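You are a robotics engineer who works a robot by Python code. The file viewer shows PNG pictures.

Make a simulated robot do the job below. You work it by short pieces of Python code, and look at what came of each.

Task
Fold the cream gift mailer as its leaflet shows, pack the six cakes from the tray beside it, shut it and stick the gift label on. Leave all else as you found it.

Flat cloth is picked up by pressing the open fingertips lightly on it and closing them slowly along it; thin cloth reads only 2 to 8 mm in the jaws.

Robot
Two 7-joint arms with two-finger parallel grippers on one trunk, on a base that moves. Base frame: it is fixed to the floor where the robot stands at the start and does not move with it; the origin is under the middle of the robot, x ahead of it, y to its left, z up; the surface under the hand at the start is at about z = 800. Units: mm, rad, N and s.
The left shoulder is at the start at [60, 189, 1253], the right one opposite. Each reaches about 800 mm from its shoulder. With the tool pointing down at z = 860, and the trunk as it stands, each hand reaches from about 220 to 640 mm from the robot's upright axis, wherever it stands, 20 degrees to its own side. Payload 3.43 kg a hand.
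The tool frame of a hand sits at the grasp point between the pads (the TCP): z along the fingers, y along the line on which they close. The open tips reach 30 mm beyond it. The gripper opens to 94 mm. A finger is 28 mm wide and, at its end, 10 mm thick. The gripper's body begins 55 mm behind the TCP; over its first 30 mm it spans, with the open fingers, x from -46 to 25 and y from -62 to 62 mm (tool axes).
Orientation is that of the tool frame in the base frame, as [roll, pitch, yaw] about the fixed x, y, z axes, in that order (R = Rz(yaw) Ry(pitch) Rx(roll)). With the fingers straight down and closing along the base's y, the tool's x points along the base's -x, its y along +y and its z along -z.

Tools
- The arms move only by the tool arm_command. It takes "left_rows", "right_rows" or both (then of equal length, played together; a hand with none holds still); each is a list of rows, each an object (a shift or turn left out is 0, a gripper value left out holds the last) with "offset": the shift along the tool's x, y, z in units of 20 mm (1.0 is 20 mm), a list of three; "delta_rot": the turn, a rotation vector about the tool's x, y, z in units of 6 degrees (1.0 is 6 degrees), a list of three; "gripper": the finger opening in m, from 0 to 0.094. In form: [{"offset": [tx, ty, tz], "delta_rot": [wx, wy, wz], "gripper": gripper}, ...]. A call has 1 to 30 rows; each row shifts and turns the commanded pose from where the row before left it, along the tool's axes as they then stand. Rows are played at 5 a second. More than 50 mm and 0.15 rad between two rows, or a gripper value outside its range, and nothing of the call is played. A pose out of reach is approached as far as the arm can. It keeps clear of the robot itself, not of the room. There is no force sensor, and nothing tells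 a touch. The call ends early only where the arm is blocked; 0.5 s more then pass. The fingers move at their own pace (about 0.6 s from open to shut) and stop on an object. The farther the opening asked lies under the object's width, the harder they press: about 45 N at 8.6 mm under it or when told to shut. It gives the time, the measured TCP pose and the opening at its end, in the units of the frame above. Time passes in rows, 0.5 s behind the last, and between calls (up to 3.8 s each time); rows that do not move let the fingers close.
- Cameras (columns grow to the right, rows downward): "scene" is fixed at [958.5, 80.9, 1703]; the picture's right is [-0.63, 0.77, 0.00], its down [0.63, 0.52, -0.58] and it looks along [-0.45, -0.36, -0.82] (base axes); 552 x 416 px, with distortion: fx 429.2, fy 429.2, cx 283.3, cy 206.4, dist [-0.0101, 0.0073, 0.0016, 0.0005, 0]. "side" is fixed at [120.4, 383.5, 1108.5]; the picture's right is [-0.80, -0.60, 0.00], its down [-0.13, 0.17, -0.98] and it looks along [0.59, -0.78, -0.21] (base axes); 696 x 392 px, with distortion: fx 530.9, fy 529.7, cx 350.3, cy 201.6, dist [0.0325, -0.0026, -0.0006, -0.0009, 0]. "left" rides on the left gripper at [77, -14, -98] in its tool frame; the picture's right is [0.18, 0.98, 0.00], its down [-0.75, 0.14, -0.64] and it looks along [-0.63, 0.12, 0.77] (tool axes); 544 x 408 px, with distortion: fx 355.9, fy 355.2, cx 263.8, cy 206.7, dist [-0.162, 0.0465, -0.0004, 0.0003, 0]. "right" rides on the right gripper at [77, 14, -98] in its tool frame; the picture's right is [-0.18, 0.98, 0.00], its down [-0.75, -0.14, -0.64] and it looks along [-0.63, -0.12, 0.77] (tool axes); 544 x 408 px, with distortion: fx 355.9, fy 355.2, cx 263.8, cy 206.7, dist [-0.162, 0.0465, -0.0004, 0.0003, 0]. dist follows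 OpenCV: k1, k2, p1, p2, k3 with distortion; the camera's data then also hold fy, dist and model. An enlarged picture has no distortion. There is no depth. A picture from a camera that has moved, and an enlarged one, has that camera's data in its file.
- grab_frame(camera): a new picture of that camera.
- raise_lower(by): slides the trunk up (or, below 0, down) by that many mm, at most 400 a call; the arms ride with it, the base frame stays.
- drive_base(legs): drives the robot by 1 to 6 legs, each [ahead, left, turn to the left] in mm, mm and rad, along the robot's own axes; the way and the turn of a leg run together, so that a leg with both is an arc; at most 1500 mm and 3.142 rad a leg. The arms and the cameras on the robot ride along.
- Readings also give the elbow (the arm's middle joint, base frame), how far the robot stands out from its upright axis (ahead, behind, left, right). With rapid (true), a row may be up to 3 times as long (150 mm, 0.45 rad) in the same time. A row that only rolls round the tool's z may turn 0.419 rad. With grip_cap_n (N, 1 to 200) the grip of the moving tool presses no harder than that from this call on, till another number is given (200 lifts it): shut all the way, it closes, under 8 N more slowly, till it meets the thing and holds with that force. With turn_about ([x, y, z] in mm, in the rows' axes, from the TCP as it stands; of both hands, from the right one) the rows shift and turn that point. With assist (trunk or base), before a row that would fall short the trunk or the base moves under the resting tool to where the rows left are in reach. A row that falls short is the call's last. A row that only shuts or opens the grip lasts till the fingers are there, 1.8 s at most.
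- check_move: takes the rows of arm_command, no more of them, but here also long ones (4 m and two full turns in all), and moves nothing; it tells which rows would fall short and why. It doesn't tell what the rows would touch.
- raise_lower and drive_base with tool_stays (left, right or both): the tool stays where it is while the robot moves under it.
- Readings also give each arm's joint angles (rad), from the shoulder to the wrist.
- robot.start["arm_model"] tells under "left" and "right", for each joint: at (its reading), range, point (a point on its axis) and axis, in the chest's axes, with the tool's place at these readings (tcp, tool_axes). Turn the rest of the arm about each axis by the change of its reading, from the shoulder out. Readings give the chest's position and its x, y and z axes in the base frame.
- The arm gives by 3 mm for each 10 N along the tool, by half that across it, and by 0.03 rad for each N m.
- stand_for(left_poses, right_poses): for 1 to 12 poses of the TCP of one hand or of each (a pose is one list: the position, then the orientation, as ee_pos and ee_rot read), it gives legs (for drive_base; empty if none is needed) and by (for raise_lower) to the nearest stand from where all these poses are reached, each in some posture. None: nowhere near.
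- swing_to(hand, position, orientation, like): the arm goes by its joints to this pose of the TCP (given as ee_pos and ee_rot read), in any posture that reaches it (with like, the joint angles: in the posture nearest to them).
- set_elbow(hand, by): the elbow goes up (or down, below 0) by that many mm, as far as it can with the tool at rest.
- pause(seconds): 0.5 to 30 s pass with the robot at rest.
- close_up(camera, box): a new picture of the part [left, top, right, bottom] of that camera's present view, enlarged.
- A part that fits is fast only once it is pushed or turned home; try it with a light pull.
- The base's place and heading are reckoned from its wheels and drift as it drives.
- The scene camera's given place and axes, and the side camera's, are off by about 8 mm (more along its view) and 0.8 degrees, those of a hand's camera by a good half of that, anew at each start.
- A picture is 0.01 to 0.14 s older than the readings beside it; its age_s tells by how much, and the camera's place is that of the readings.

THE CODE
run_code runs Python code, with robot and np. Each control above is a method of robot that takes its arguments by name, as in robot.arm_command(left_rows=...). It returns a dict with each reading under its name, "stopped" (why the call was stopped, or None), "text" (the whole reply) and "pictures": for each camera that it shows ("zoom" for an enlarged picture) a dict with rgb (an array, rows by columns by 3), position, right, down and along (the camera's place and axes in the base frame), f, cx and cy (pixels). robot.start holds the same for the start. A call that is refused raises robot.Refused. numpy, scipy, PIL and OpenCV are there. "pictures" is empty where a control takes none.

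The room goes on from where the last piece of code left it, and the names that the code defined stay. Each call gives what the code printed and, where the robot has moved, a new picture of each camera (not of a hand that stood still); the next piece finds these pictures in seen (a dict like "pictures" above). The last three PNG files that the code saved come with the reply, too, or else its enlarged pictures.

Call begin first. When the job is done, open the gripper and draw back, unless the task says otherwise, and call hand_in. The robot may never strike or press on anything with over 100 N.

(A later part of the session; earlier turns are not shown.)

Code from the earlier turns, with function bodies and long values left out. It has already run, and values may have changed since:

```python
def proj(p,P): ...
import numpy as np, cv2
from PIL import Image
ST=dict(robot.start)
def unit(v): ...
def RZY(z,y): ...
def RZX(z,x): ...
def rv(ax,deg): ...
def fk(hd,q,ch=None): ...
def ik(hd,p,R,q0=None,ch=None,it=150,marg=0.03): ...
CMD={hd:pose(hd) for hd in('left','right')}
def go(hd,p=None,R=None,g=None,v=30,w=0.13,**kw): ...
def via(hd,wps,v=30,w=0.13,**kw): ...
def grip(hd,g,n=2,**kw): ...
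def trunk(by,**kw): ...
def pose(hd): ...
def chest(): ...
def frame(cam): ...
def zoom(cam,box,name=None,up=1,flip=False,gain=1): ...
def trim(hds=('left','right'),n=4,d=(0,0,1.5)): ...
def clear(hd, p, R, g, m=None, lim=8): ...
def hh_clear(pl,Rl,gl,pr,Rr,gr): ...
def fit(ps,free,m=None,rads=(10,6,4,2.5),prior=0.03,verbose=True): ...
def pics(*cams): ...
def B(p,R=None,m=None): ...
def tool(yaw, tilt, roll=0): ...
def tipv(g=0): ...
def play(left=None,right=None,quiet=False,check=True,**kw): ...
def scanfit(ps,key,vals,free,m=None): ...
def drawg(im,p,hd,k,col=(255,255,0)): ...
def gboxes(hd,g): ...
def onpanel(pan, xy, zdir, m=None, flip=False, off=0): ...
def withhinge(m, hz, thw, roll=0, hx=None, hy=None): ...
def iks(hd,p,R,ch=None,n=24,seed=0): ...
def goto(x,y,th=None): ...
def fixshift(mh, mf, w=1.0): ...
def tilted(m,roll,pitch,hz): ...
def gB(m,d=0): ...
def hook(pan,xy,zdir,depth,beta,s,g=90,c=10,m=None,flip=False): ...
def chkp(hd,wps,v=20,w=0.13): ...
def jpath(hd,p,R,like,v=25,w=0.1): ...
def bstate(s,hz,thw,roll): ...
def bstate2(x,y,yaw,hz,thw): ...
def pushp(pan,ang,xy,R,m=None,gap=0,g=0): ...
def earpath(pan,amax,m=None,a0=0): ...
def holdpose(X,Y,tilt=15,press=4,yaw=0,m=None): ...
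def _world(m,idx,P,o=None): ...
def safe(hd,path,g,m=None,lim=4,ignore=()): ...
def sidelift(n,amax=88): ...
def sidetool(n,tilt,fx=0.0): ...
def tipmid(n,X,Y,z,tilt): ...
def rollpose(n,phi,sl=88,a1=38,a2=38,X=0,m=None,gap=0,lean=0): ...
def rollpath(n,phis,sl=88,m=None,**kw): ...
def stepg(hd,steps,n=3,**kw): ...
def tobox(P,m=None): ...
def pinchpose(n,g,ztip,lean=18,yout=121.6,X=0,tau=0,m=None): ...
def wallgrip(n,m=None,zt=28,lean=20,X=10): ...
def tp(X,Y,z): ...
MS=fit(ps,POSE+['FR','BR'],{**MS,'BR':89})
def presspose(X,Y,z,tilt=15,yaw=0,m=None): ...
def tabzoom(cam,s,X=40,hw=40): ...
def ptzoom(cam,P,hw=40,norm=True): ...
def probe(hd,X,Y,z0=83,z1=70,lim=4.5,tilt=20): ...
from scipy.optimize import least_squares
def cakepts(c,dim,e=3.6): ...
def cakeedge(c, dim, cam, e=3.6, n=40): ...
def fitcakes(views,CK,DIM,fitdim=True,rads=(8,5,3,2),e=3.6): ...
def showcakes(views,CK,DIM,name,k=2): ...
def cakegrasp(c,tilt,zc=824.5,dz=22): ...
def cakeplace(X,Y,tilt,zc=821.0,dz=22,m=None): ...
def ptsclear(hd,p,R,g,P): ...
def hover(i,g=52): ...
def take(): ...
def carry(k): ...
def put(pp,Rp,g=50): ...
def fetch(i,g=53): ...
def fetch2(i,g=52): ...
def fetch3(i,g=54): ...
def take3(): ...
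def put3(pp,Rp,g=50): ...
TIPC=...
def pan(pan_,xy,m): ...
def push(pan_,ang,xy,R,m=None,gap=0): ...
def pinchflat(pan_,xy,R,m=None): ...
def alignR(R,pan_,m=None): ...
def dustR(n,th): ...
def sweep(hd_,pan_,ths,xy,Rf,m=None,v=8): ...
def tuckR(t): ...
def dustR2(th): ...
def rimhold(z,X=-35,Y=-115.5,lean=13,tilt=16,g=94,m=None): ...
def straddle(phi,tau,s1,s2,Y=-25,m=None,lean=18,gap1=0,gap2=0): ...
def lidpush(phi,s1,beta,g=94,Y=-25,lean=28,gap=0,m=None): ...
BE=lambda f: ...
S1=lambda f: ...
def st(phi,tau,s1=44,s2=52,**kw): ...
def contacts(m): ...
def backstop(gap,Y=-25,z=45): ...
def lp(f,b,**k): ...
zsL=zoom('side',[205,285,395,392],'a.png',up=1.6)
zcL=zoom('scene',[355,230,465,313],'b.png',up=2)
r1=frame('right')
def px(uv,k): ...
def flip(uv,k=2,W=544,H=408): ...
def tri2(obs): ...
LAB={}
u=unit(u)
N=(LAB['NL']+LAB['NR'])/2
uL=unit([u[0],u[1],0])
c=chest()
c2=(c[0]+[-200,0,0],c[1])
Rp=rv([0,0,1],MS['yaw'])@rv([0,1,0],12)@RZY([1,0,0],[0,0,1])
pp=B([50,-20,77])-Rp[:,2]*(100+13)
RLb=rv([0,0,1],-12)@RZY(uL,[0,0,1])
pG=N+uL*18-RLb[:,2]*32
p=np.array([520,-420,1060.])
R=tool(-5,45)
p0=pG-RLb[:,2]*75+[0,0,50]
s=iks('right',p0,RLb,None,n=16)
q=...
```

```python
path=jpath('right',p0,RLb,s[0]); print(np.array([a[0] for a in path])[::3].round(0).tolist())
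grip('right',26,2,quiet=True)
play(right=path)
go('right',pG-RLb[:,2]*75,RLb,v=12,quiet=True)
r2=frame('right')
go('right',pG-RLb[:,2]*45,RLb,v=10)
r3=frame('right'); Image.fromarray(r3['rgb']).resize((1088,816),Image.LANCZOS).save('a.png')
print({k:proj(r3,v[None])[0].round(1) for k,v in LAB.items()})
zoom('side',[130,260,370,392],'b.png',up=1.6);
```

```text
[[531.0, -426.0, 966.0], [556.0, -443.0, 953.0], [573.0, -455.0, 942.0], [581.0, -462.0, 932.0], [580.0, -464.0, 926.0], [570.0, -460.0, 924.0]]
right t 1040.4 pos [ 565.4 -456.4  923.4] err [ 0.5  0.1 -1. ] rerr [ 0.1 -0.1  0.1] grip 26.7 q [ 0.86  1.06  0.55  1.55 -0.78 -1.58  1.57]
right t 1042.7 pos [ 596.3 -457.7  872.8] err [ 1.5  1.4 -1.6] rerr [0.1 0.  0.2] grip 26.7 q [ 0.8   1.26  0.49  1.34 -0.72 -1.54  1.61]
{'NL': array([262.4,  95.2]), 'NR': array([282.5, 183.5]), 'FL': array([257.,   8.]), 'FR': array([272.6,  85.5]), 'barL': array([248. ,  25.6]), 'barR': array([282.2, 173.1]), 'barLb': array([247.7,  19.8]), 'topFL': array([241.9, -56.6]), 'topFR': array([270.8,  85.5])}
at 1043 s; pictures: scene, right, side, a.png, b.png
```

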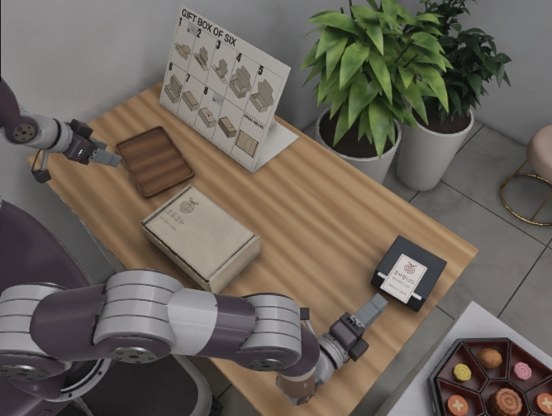

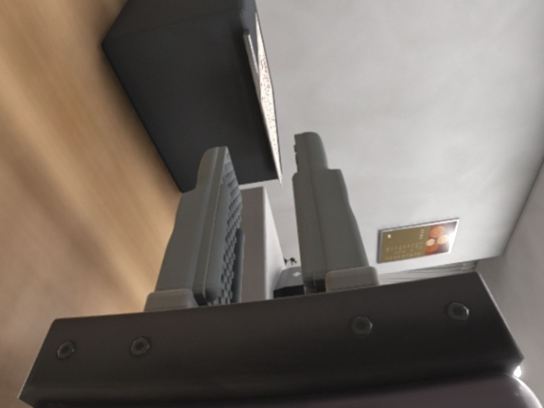

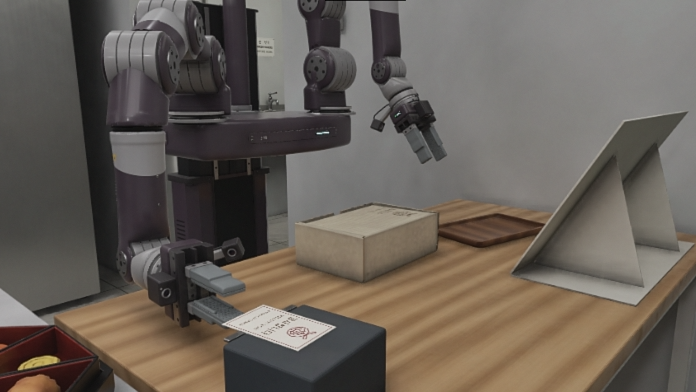

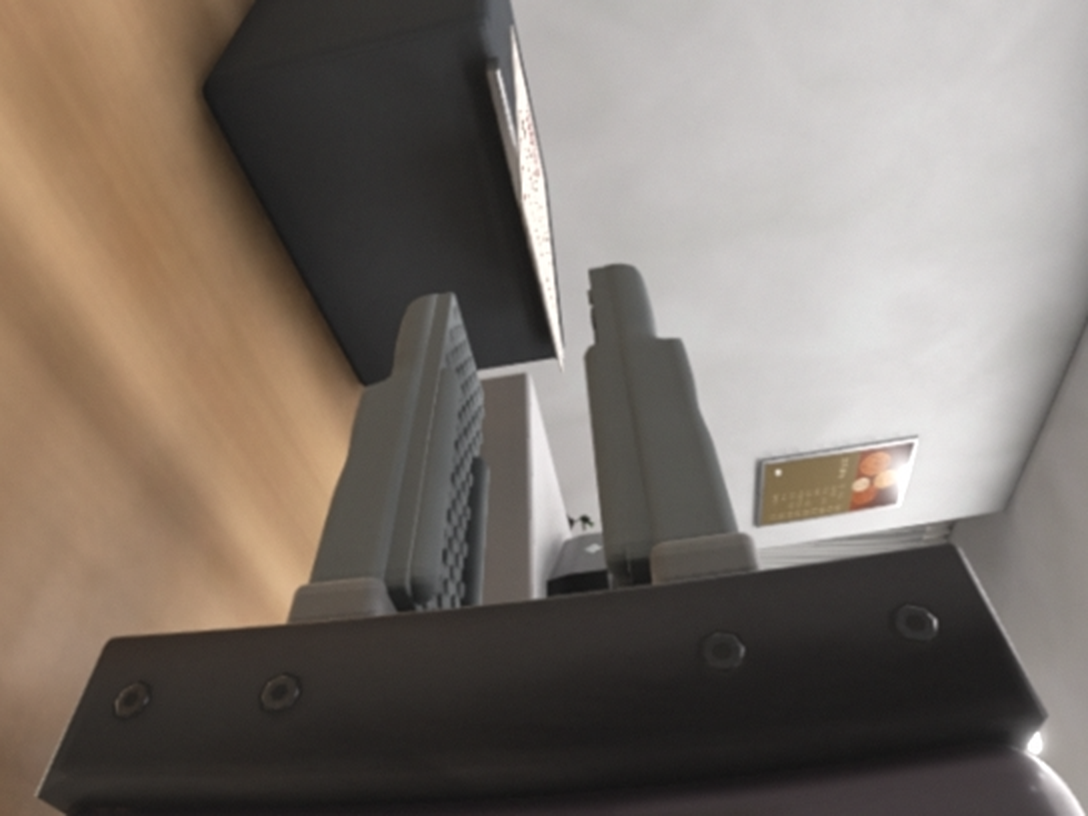

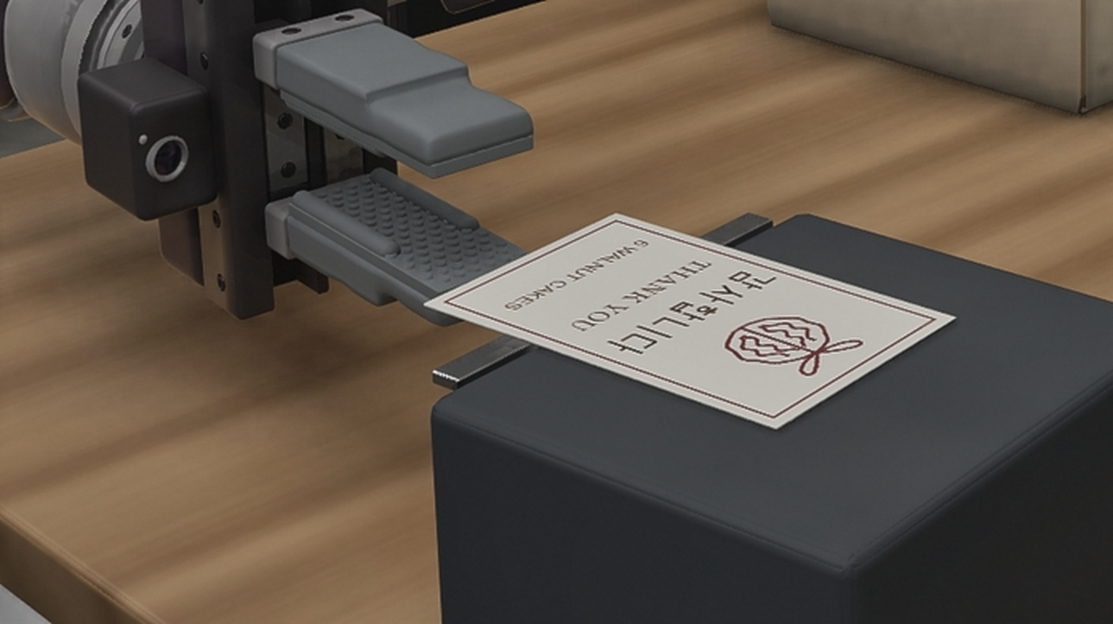

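```python
go('right',pG-RLb[:,2]*12+[0,0,1],RLb,v=6)
def labov(cam,box,name,pts,up=1.6):
    z=zoom(cam,box); im=np.array(Image.fromarray(z['rgb']).resize((int(z['rgb'].shape[1]*up),int(z['rgb'].shape[0]*up)),Image.LANCZOS))
    for u_,v_ in (proj(z,np.array(pts))+.5)*up-.5: cv2.circle(im,(int(u_),int(v_)),4,(255,0,0),1)
    Image.fromarray(im).save(name); return z
p,R=pose('right'); g=ST['right_gripper_width']
tips=[p+R@[x,y,31] for x in(-14,14) for y in(-g/2,g/2)]
za=labov('right',[170,70,390,235],'a.png',list(LAB.values())+tips)
zb=labov('scene',[360,265,440,325],'b.png',list(LAB.values())+tips)
```

```text
right t 1044.3 pos [ 627.5 -460.6  875. ] err [-0.2  1.3 -0.4] rerr [-0.  -0.   0.1] grip 26.7 q [ 0.74  1.3   0.44  1.26 -0.67 -1.47  1.66]
at 1044 s; pictures: scene, right, side, a.png, b.png
```

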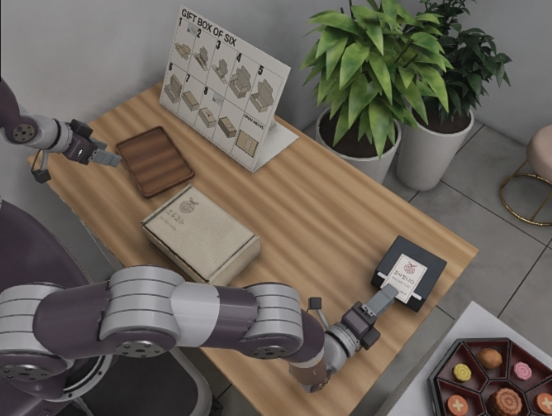

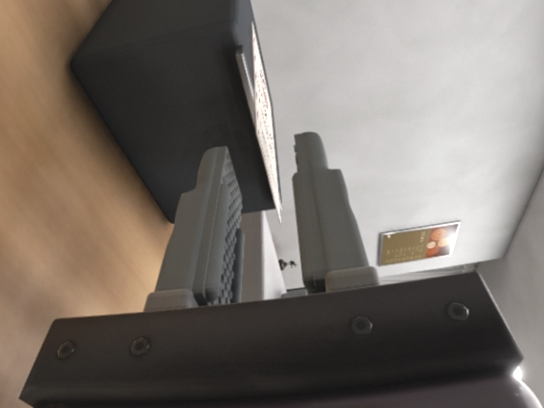

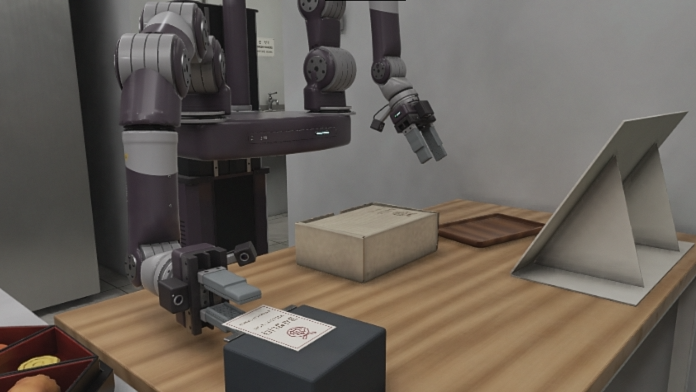

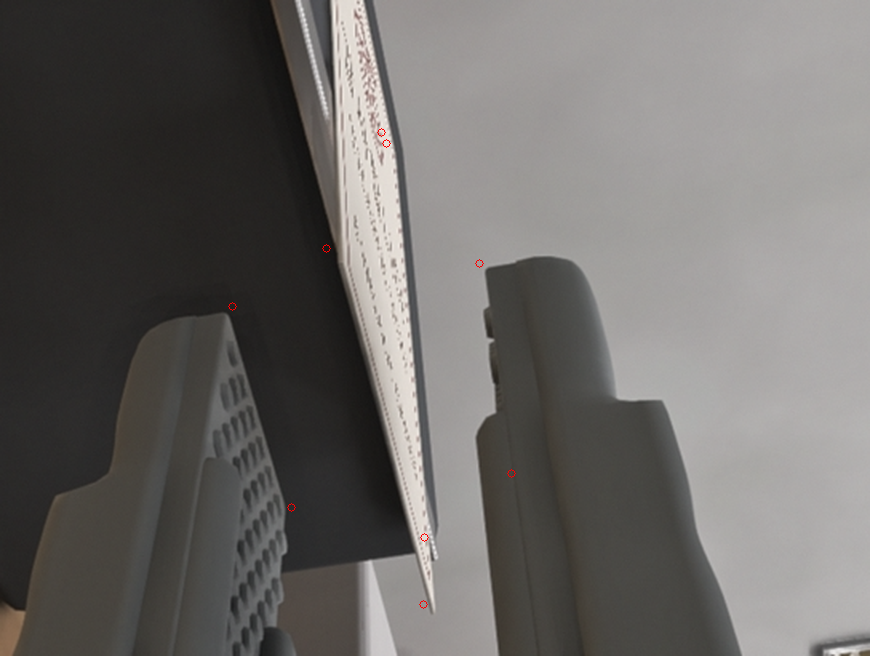

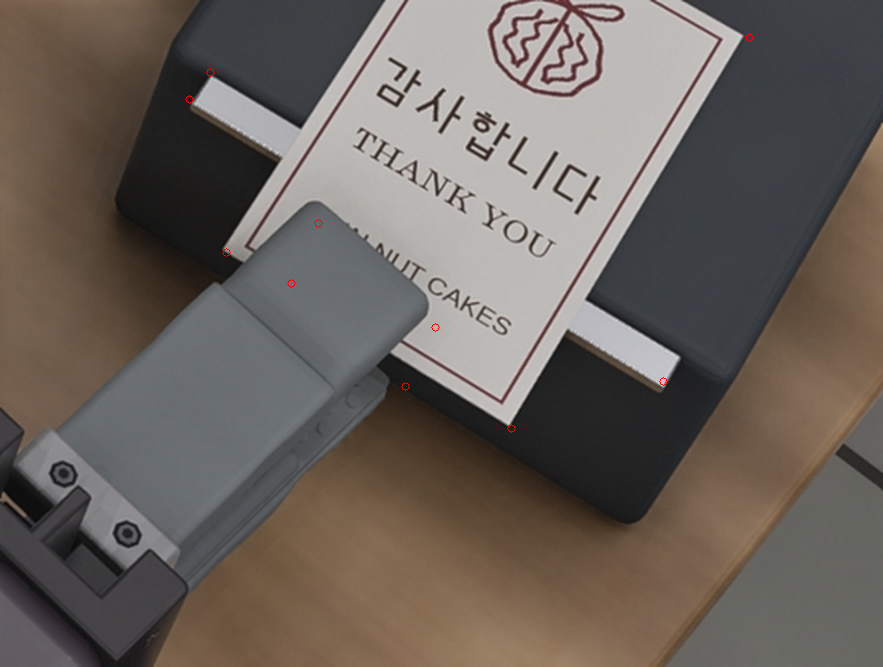

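```python
go('right',pG-RLb[:,2]*2+[0,0,1.3],RLb,v=4)
p,R=CMD['right']; play(right=[(p,R,0)],grip_cap_n=30,quiet=True); grip('right',0,3)
pg0,Rg0=pose('right')
zb0=labov('scene',[360,245,450,313],'b.png',list(LAB.values()))
go('right',p+[0,0,4],R,v=1.5)
zoom('side',[170,270,390,392],'a.png',up=1.6);
```

```text
right t 1045.2 pos [ 637.9 -461.6  875.5] err [ 0.3  1.2 -0.2] rerr [-0.  -0.   0.1] grip 26.7 q [ 0.72  1.31  0.43  1.24 -0.65 -1.44  1.67]
right t 1047.2 pos [ 637.7 -461.3  875.5] err [ 0.1  1.4 -0.2] rerr [ 0.1 -0.1  0.1] grip 0.0 q [ 0.72  1.31  0.43  1.24 -0.65 -1.44  1.67]
right t 1048.3 pos [ 638.7 -461.7  878.4] err [ 1.1  1.  -1.3] rerr [0.4 0.2 0. ] grip 0.0 q [ 0.72  1.29  0.43  1.25 -0.65 -1.44  1.67]
at 1048 s; pictures: scene, right, side, b.png, a.png
```

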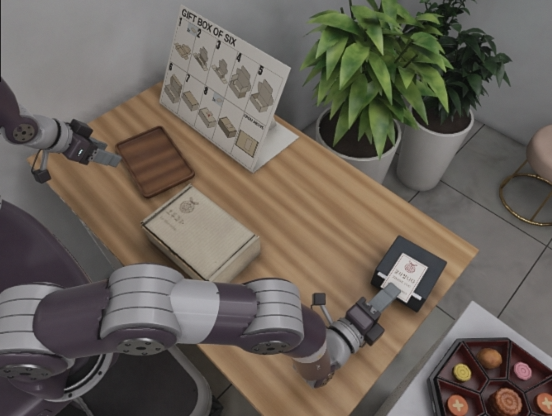

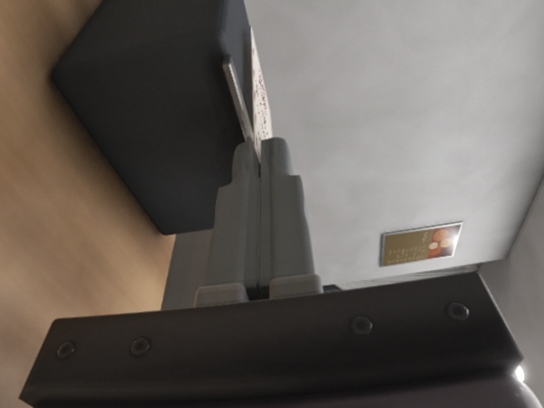

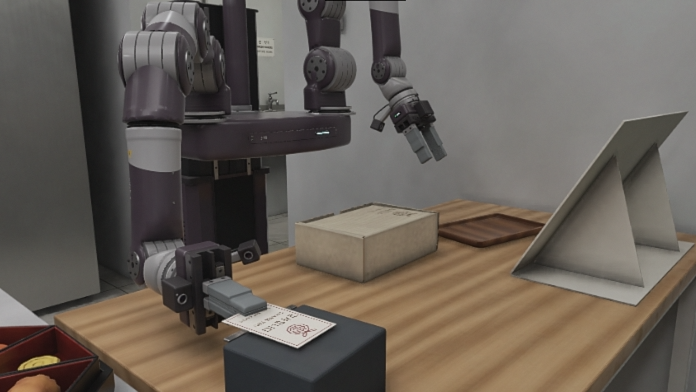

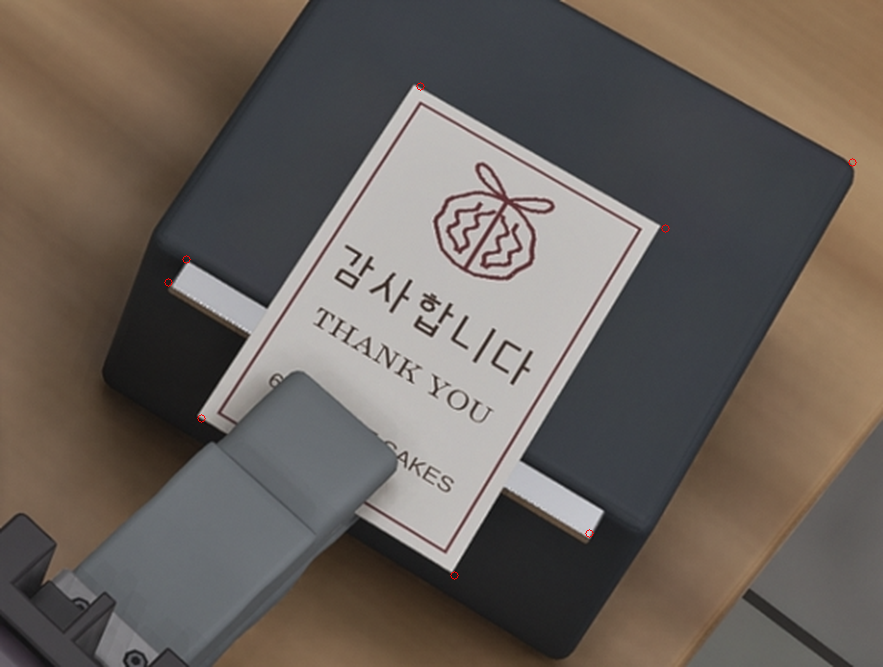

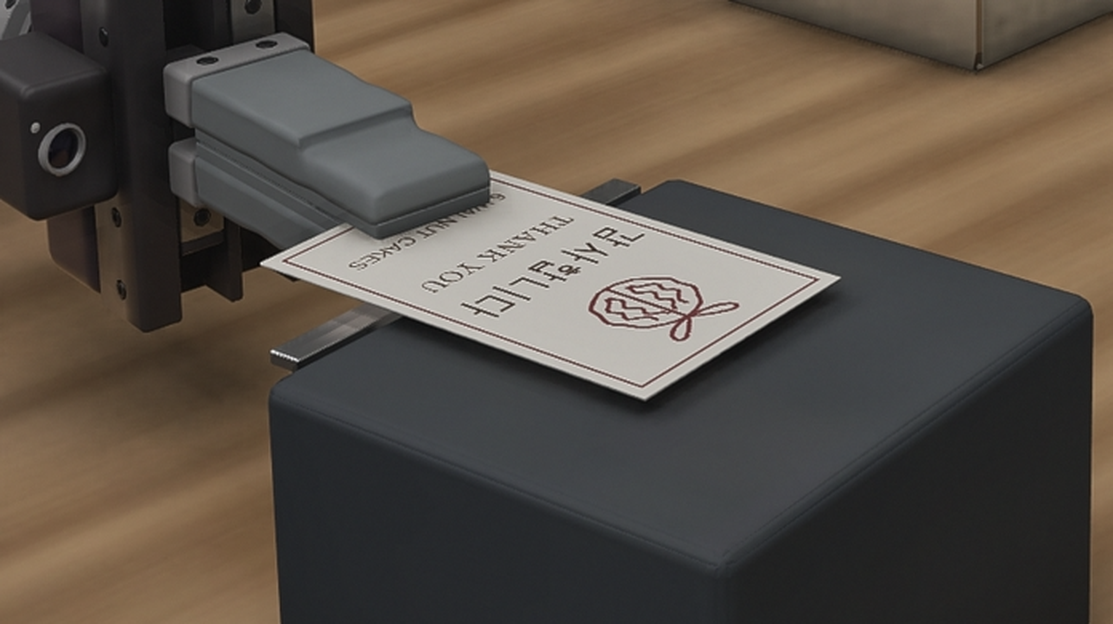

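```python
LH={k:Rg0.T@(LAB[k]+[0,0,1]-pg0) for k in('NL','NR','FL','FR')}; print({k:v.round(1) for k,v in LH.items()})
p,R=CMD['right']; go('right',p+[0,0,35],R,v=6,quiet=True); go('right',[620,-330,960],R,v=15)
go('left',[600,150,1000],tool(-15,42),g=0,quiet=True)
goto(-110,0); trim(); print(chest()[0],CMD['left'][0],CMD['right'][0])
```

```text
{'NL': array([23.9, -0.2, 10.3]), 'NR': array([-34.3,   0.1,  22.6]), 'FL': array([ 44.7,  -0.2, 108.3]), 'FR': array([-13.7,  -0.1, 120.5])}
right t 1052.4 pos [ 619.9 -327.9  960.5] err [-0.1  2.1  0.5] rerr [0.4 0.2 0. ] grip 0.0 q [ 0.42  0.87  0.64  1.72 -0.35 -1.65  1.55]
None [834.2, -518.2, 2.909] [834.2, -517.7, 1156.3]
[-113.577    0.074 1156.3  ] -0.4058377440780382
left trim [-0.83 -0.75  0.63] [-0.02  0.01 -0.02] sd [0.98 0.25 0.69]
right trim [-1.02 -0.36 -0.85] [-0.03  0.    0.  ] sd [0.43 0.3  0.21]
[-113.772    0.029 1156.3  ] [394.973 150.213 999.525] [ 415.127 -328.01   959.55 ]
at 1059 s; pictures: scene, right, left, side
```

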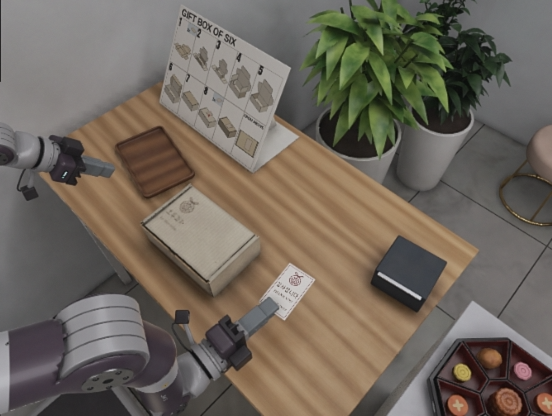

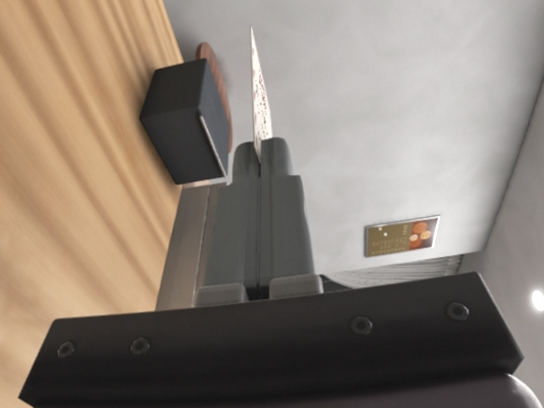

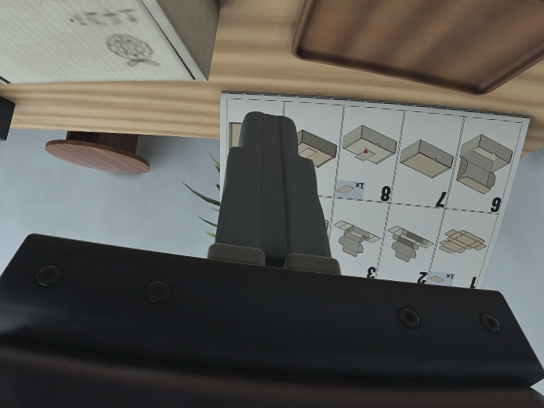

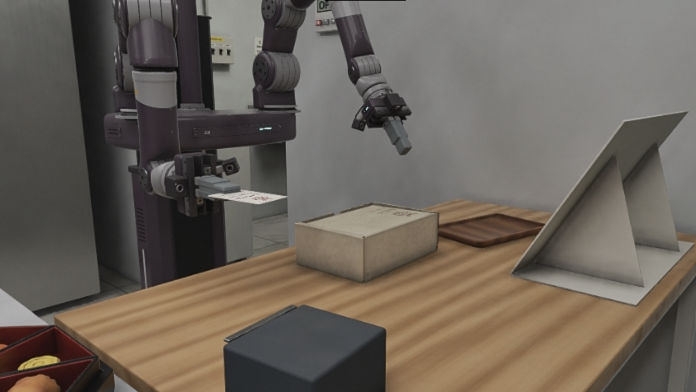

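```python
Fh=(LH['FL']+LH['FR'])/2; Nh=(LH['NL']+LH['NR'])/2; uh=unit(Fh-Nh); Lh=RZX([0,1,0],uh)   # label axes in the hand
def labpose(alpha,dz,X=50,Y=-20.2,dyaw=0,m=None):
    m=m or MS; Rl=rv([0,0,1],m['yaw']+dyaw)@rv([0,1,0],alpha); R=Rl@Lh.T
    return B([X,Y,77.8+dz],m=m)-R@Fh,R
ps=pics('left','scene','side',('scene',[130,175,275,305]),('side',[280,185,450,290])); m=fit(ps,['x','y','yaw','Bk','Lid','F'],MS,rads=(6,4,2.5)); MS.update(m)
p,R=labpose(12,0); print(p.round(1),clear('right',p,R,0,MS,12))
p,R=labpose(12,15)
via('right',[([p[0],p[1]-60,965],R),(p+[0,0,20],R),(p,R)],v=15)
def labpts(): 
    p,R=pose('right'); return [p+R@LH[k] for k in('NL','NR','FR','FL')]
boxpts=[B([X,Y,z]) for X,Y,z in((-78,-118,76),(-78,118,76),(78,-118,76),(78,118,76))]
zc=labov('scene',[130,175,275,305],'a.png',labpts()+boxpts,up=2); zs=labov('side',[280,170,450,266],'b.png',labpts()+boxpts,up=1.6)
```

```text
x=482.4 y=-51.7 yaw=2.2 Bk=92.9 Lid=90.0 F=89.2 | n [101, 430, 387, 422, 384] med 0.24
[420.3 -65.8 901.9] {}
right t 1063.8 pos [420.1 -65.1 917.9] err [-0.2  0.7  1. ] rerr [ 0.2 -0.4  0. ] grip 0.0 q [-0.52  0.91  0.6   1.64  0.68 -1.38  1.54]
at 1064 s; pictures: scene, right, side, a.png, b.png
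```

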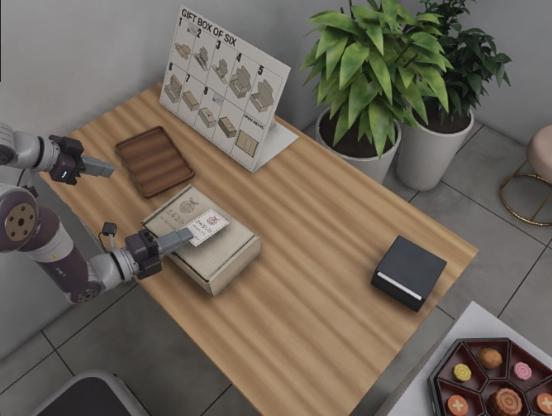

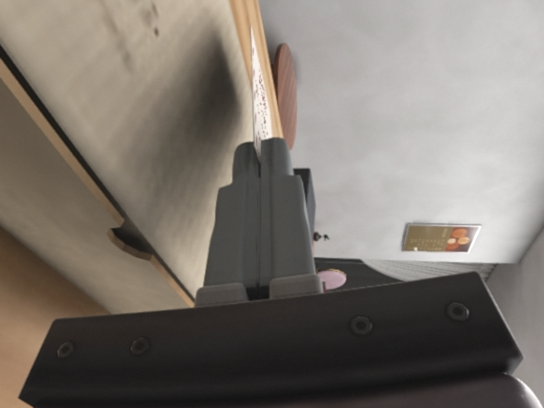

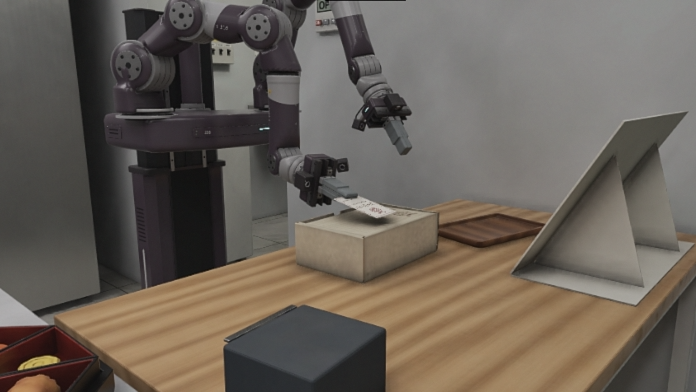

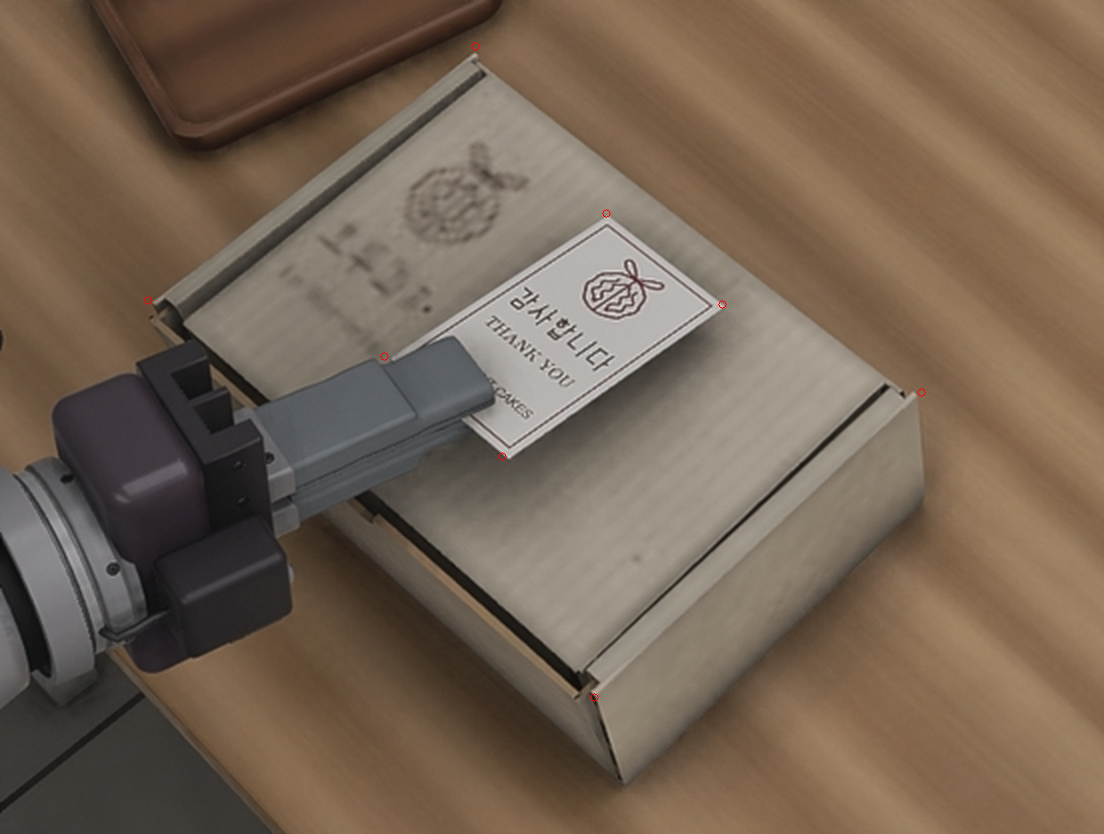

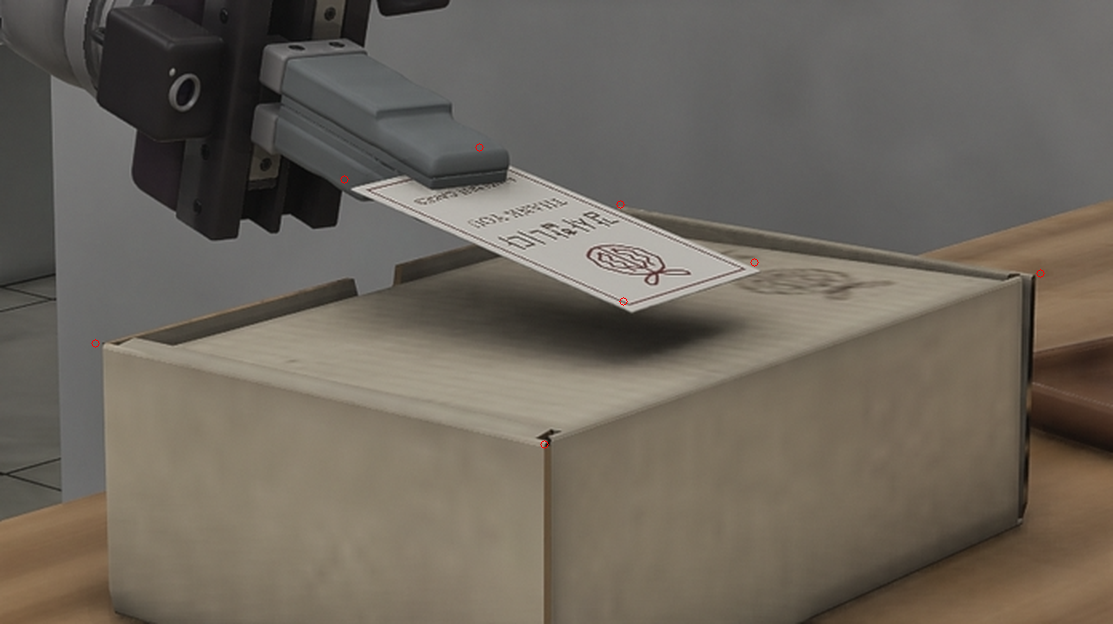

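```python
T3=lambda a,b: tri2([(zc,px(a,2)),(zs,px(b,1.6))])
Lm={k:T3(a,b) for k,a,b in(('FL',(607,216),(762,271)),('FR',(722,308),(633,313)),('NR',(510,459),(351,187)))}
Bm={k:T3(a,b) for k,a,b in(('BL',(475,55),(1034,275)),('BR',(917,393),(545,444)),('FR',(590,695),(105,345)),('FL',(152,306),(630,206)))}
for d in(Lm,Bm): print({k:(v[0].round(1).tolist(),round(v[1],1)) for k,v in d.items()})
Bc=np.mean([v[0] for v in Bm.values()],0); ey=(Bm['BL'][0]-Bm['BR'][0]+Bm['FL'][0]-Bm['FR'][0]); ex=(Bm['BL'][0]+Bm['BR'][0]-Bm['FL'][0]-Bm['FR'][0])
byaw=(np.degrees(np.arctan2(-ey[0],ey[1]))*2+np.degrees(np.arctan2(ex[1],ex[0])))/3; print(Bc.round(1),byaw)
Q=rv([0,0,1],byaw)
for k,v in Lm.items(): print(k,(Q.T@(v[0]-Bc)).round(1))
print([a.round(1) for a in labpts()])
```

```text
{'FL': ([532.9, -37.9, 891.7], np.float64(0.6)), 'FR': ([535.1, -97.1, 890.9], np.float64(0.7)), 'NR': ([438.3, -103.2, 912.6], np.float64(0.6))}
{'BL': ([554.0, 67.5, 875.2], np.float64(0.7)), 'BR': ([563.7, -165.3, 875.5], np.float64(0.2)), 'FR': ([408.8, -169.8, 874.9], np.float64(0.6)), 'FL': ([401.2, 63.7, 874.2], np.float64(2.2))}
[481.9 -51.  874.9] 1.935227268024233
FL [51.4 11.3 16.7]
FR [ 51.6 -47.9  16. ]
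NR [-45.3 -50.7  37.6]
[array([433.9, -43.2, 914.7]), array([ 436.3, -102.7,  914.8]), array([534.2, -98.9, 894.5]), array([532. , -39.3, 894.6])]
at 1064 s; pictures: none, as the robot has not moved
```

```python
LK=dict(X=48.6,Y=-22.0,dyaw=-1.1)
go('right',*labpose(12,4,**LK),v=3)
RP=rv([0,0,1],MS['yaw'])@tool(-72,40)
def tipon(X,Y,z,R):
    C=TIPC@R.T; d=C[:,2]; w=np.exp(-(d-d.min())/1.5); c=(C*w[:,None]).sum(0)/w.sum(); P=B([X,Y,z]); p=P-c; p[2]=P[2]-d.min(); return p
pl=tipon(42,-20,100,RP); print(pl.round(0),hh_clear(tipon(42,-20,75,RP),RP,0,*labpose(12,0,**LK),0))
q=ik('left',pl+[0,40,50],RP,q0=[0,0.9,0.3,1.5,-1.5,-0.8,0.3]); print(q[0].round(2),q[1:])
play(left=safe('left',jpath('left',pl+[0,40,50],RP,q[0]),0,MS,15),quiet=True); go('left',pl,RP,v=12)
zc=labov('scene',[130,175,275,305],'a.png',[B([X,Y,75]) for X in(-50,50) for Y in(9.8,-50.2)],up=2); zs=labov('side',[280,170,450,266],'b.png',[B([X,Y,75]) for X in(-50,50) for Y in(9.8,-50.2)],up=1.6)
```

```text
right t 1064.9 pos [418.9 -66.1 906.3] err [-0.2 -0.6  0.4] rerr [ 0.  -0.2  0.2] grip 0.0 q [-0.53  0.95  0.59  1.61  0.71 -1.38  1.54]
[522. -61. 932.] (39.7, np.str_('body'), 'tip+')
[-0.16  1.14 -0.09  1.15 -2.23 -0.78  1.46] (np.float64(0.08841613814882197), np.float64(0.017987552509706354))
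left t 1070.1 pos [522.5 -60.4 933.7] err [0.8 0.5 1.9] rerr [-0.   0.2  0.2] grip 0.1 q [-0.23  1.23 -0.02  1.04 -2.18 -0.71  1.46]
at 1070 s; pictures: scene, right, left, side, a.png, b.png
```

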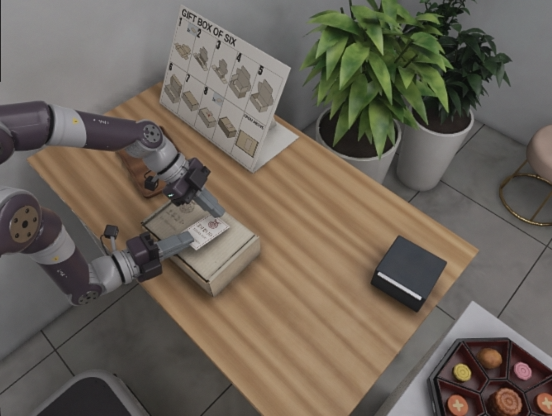

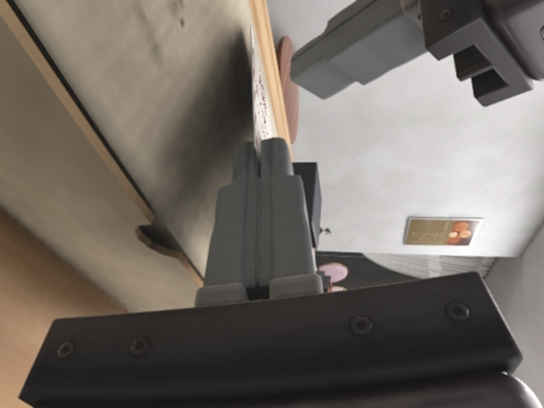

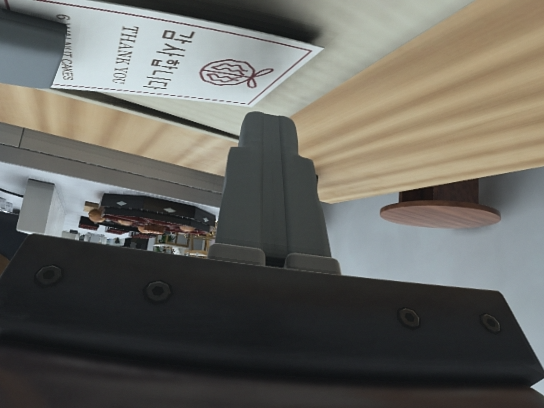

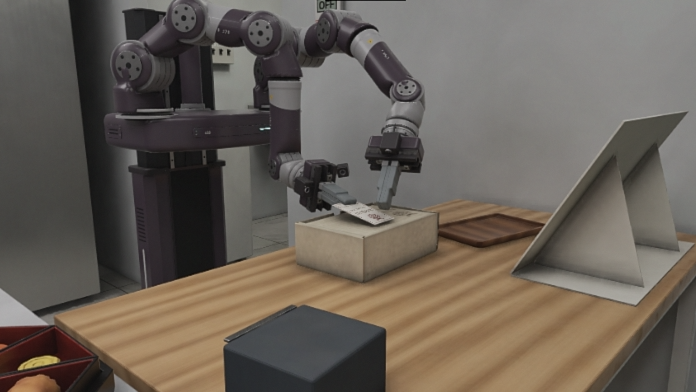

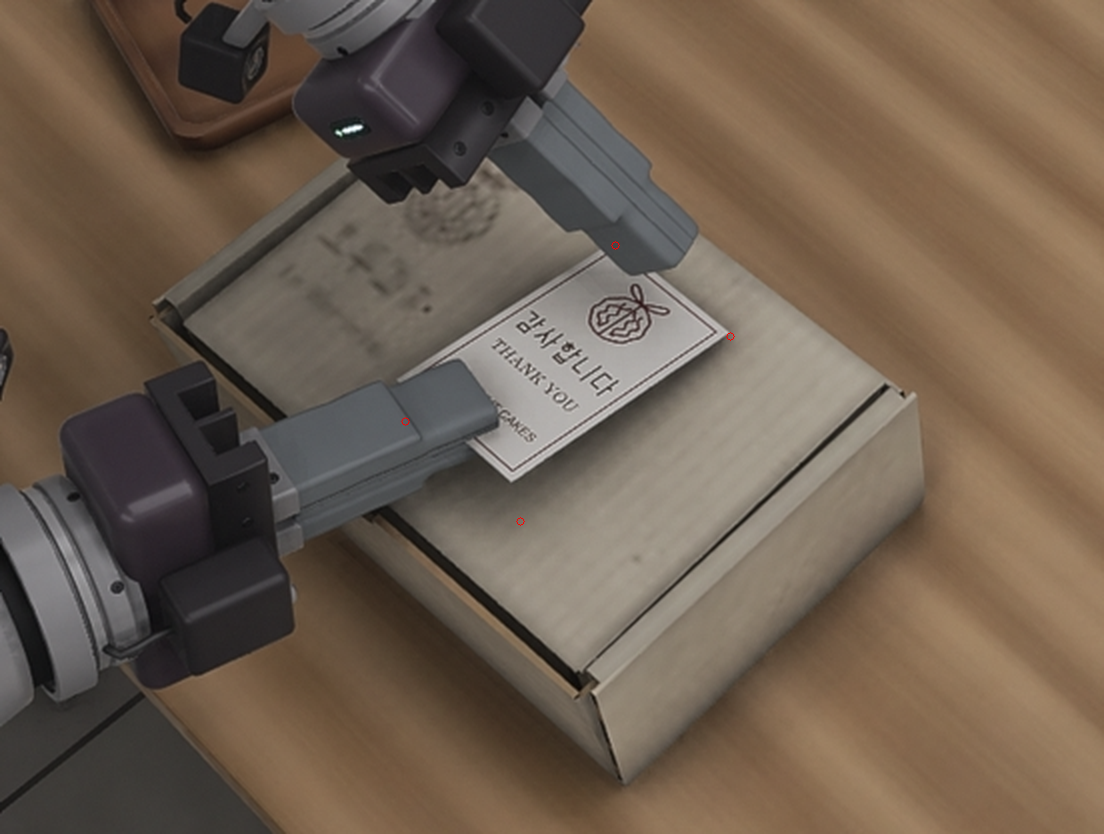

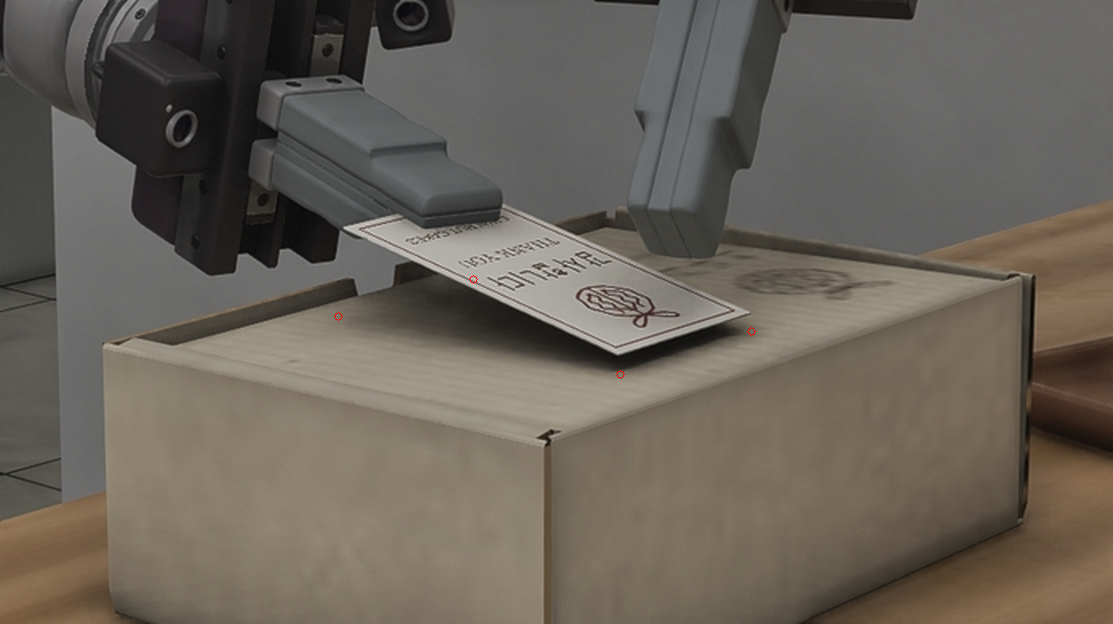

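```python
go('right',*labpose(12,-2.2,**LK),v=1.5)
go('left',tipon(41,-20,88,RP),RP,v=4)
tg=[B([X,Y,75]) for X in(-50,50) for Y in(9.8,-50.2)]
zs=labov('side',[340,195,420,240],'b.png',tg,up=1.6); zr=labov('right',[170,0,370,150],'a.png',tg,up=1.6)
```

```text
right t 1071.3 pos [418.8 -66.5 901.3] err [-0.3 -1.   1.6] rerr [ 0.  -0.3  0.2] grip 0.0 q [-0.53  0.97  0.6   1.6   0.71 -1.39  1.54]
left t 1072.4 pos [519.1 -60.4 920.9] err [-1.6  0.5  1.1] rerr [-0.   0.2  0. ] grip 0.1 q [-0.23  1.25 -0.01  1.03 -2.16 -0.7   1.44]
at 1072 s; pictures: scene, right, left, side, b.png, a.png
```

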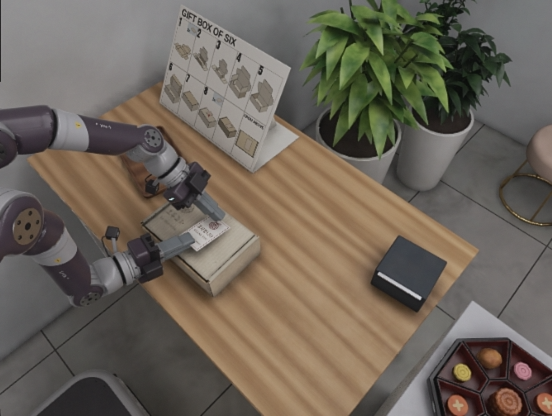

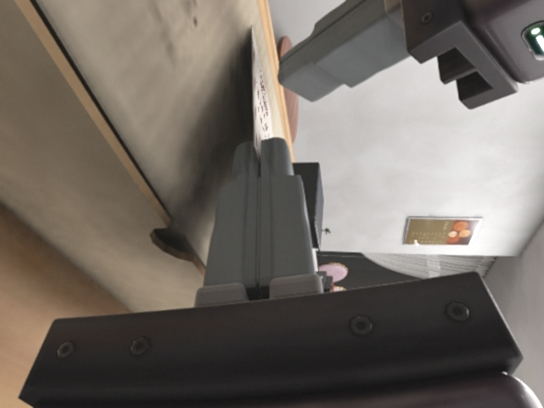

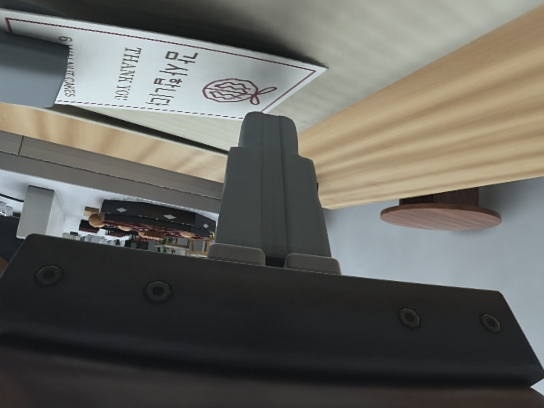

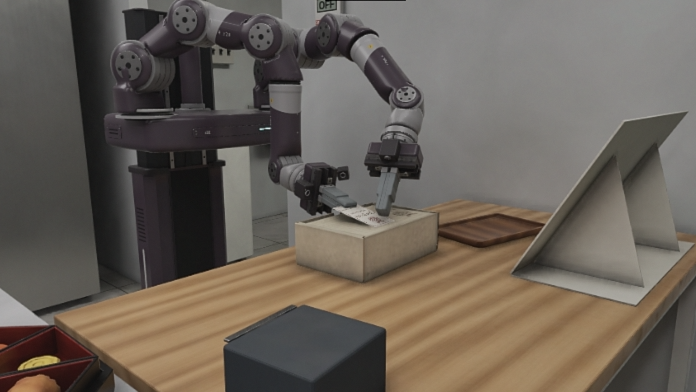

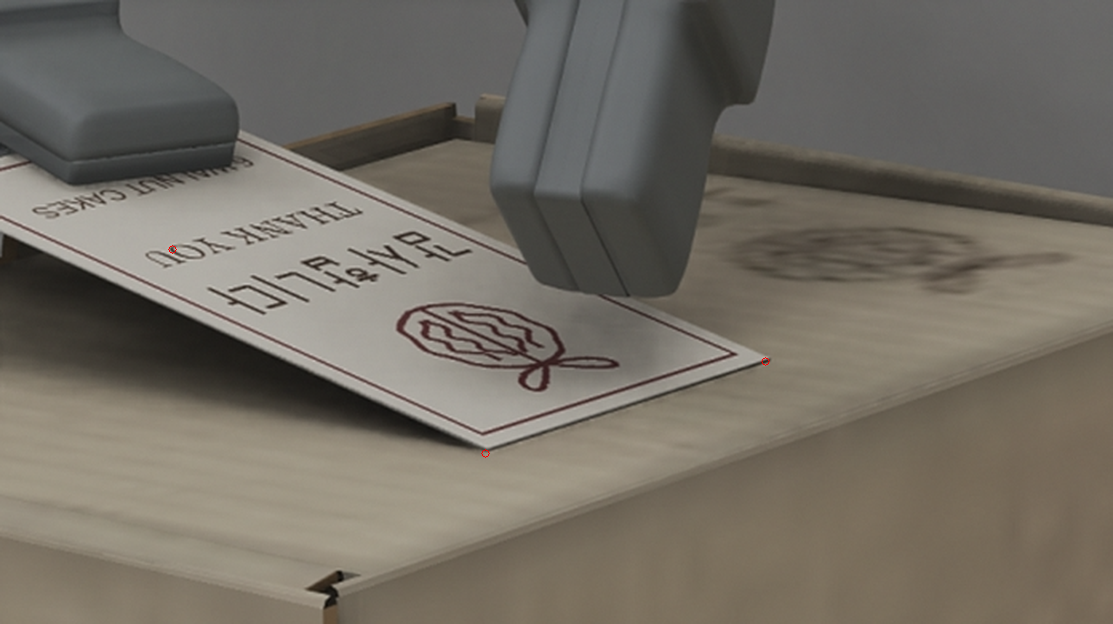

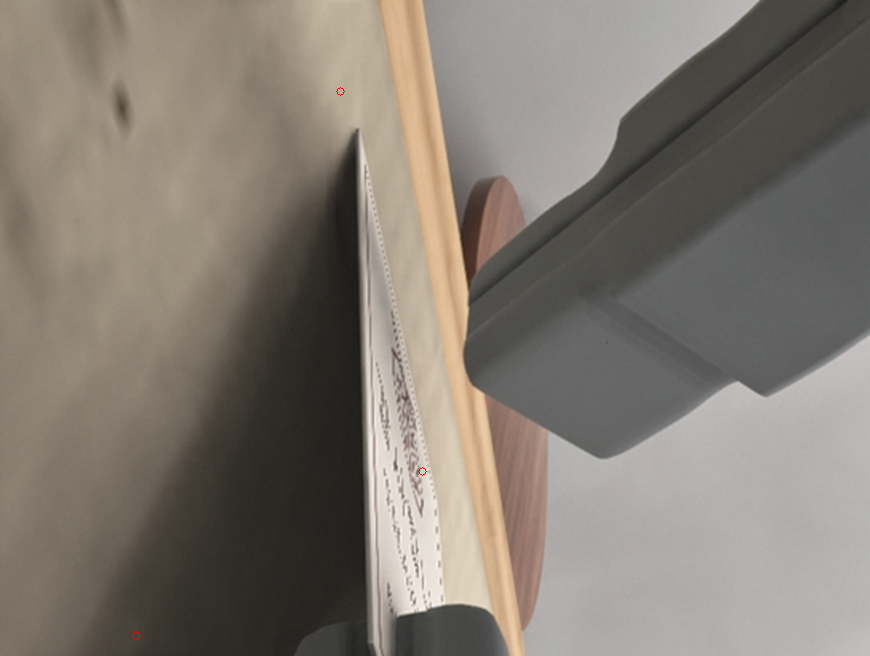

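```python
for z_ in (82,79,77,75.5,74,72.5):
    p=tipon(43,-20,z_,RP); go('left',p,RP,v=2,quiet=True); e=pose('left')[0][2]-p[2]; print(z_,round(z_+e,1),round(e,1))
    if e>3.0: break
zs=labov('side',[330,190,420,240],'b.png',tg,up=1.6)
```

```text
82 82.9 0.9
79 80.0 1.0
77 80.5 3.5
at 1075 s; pictures: scene, left, side, b.png
```

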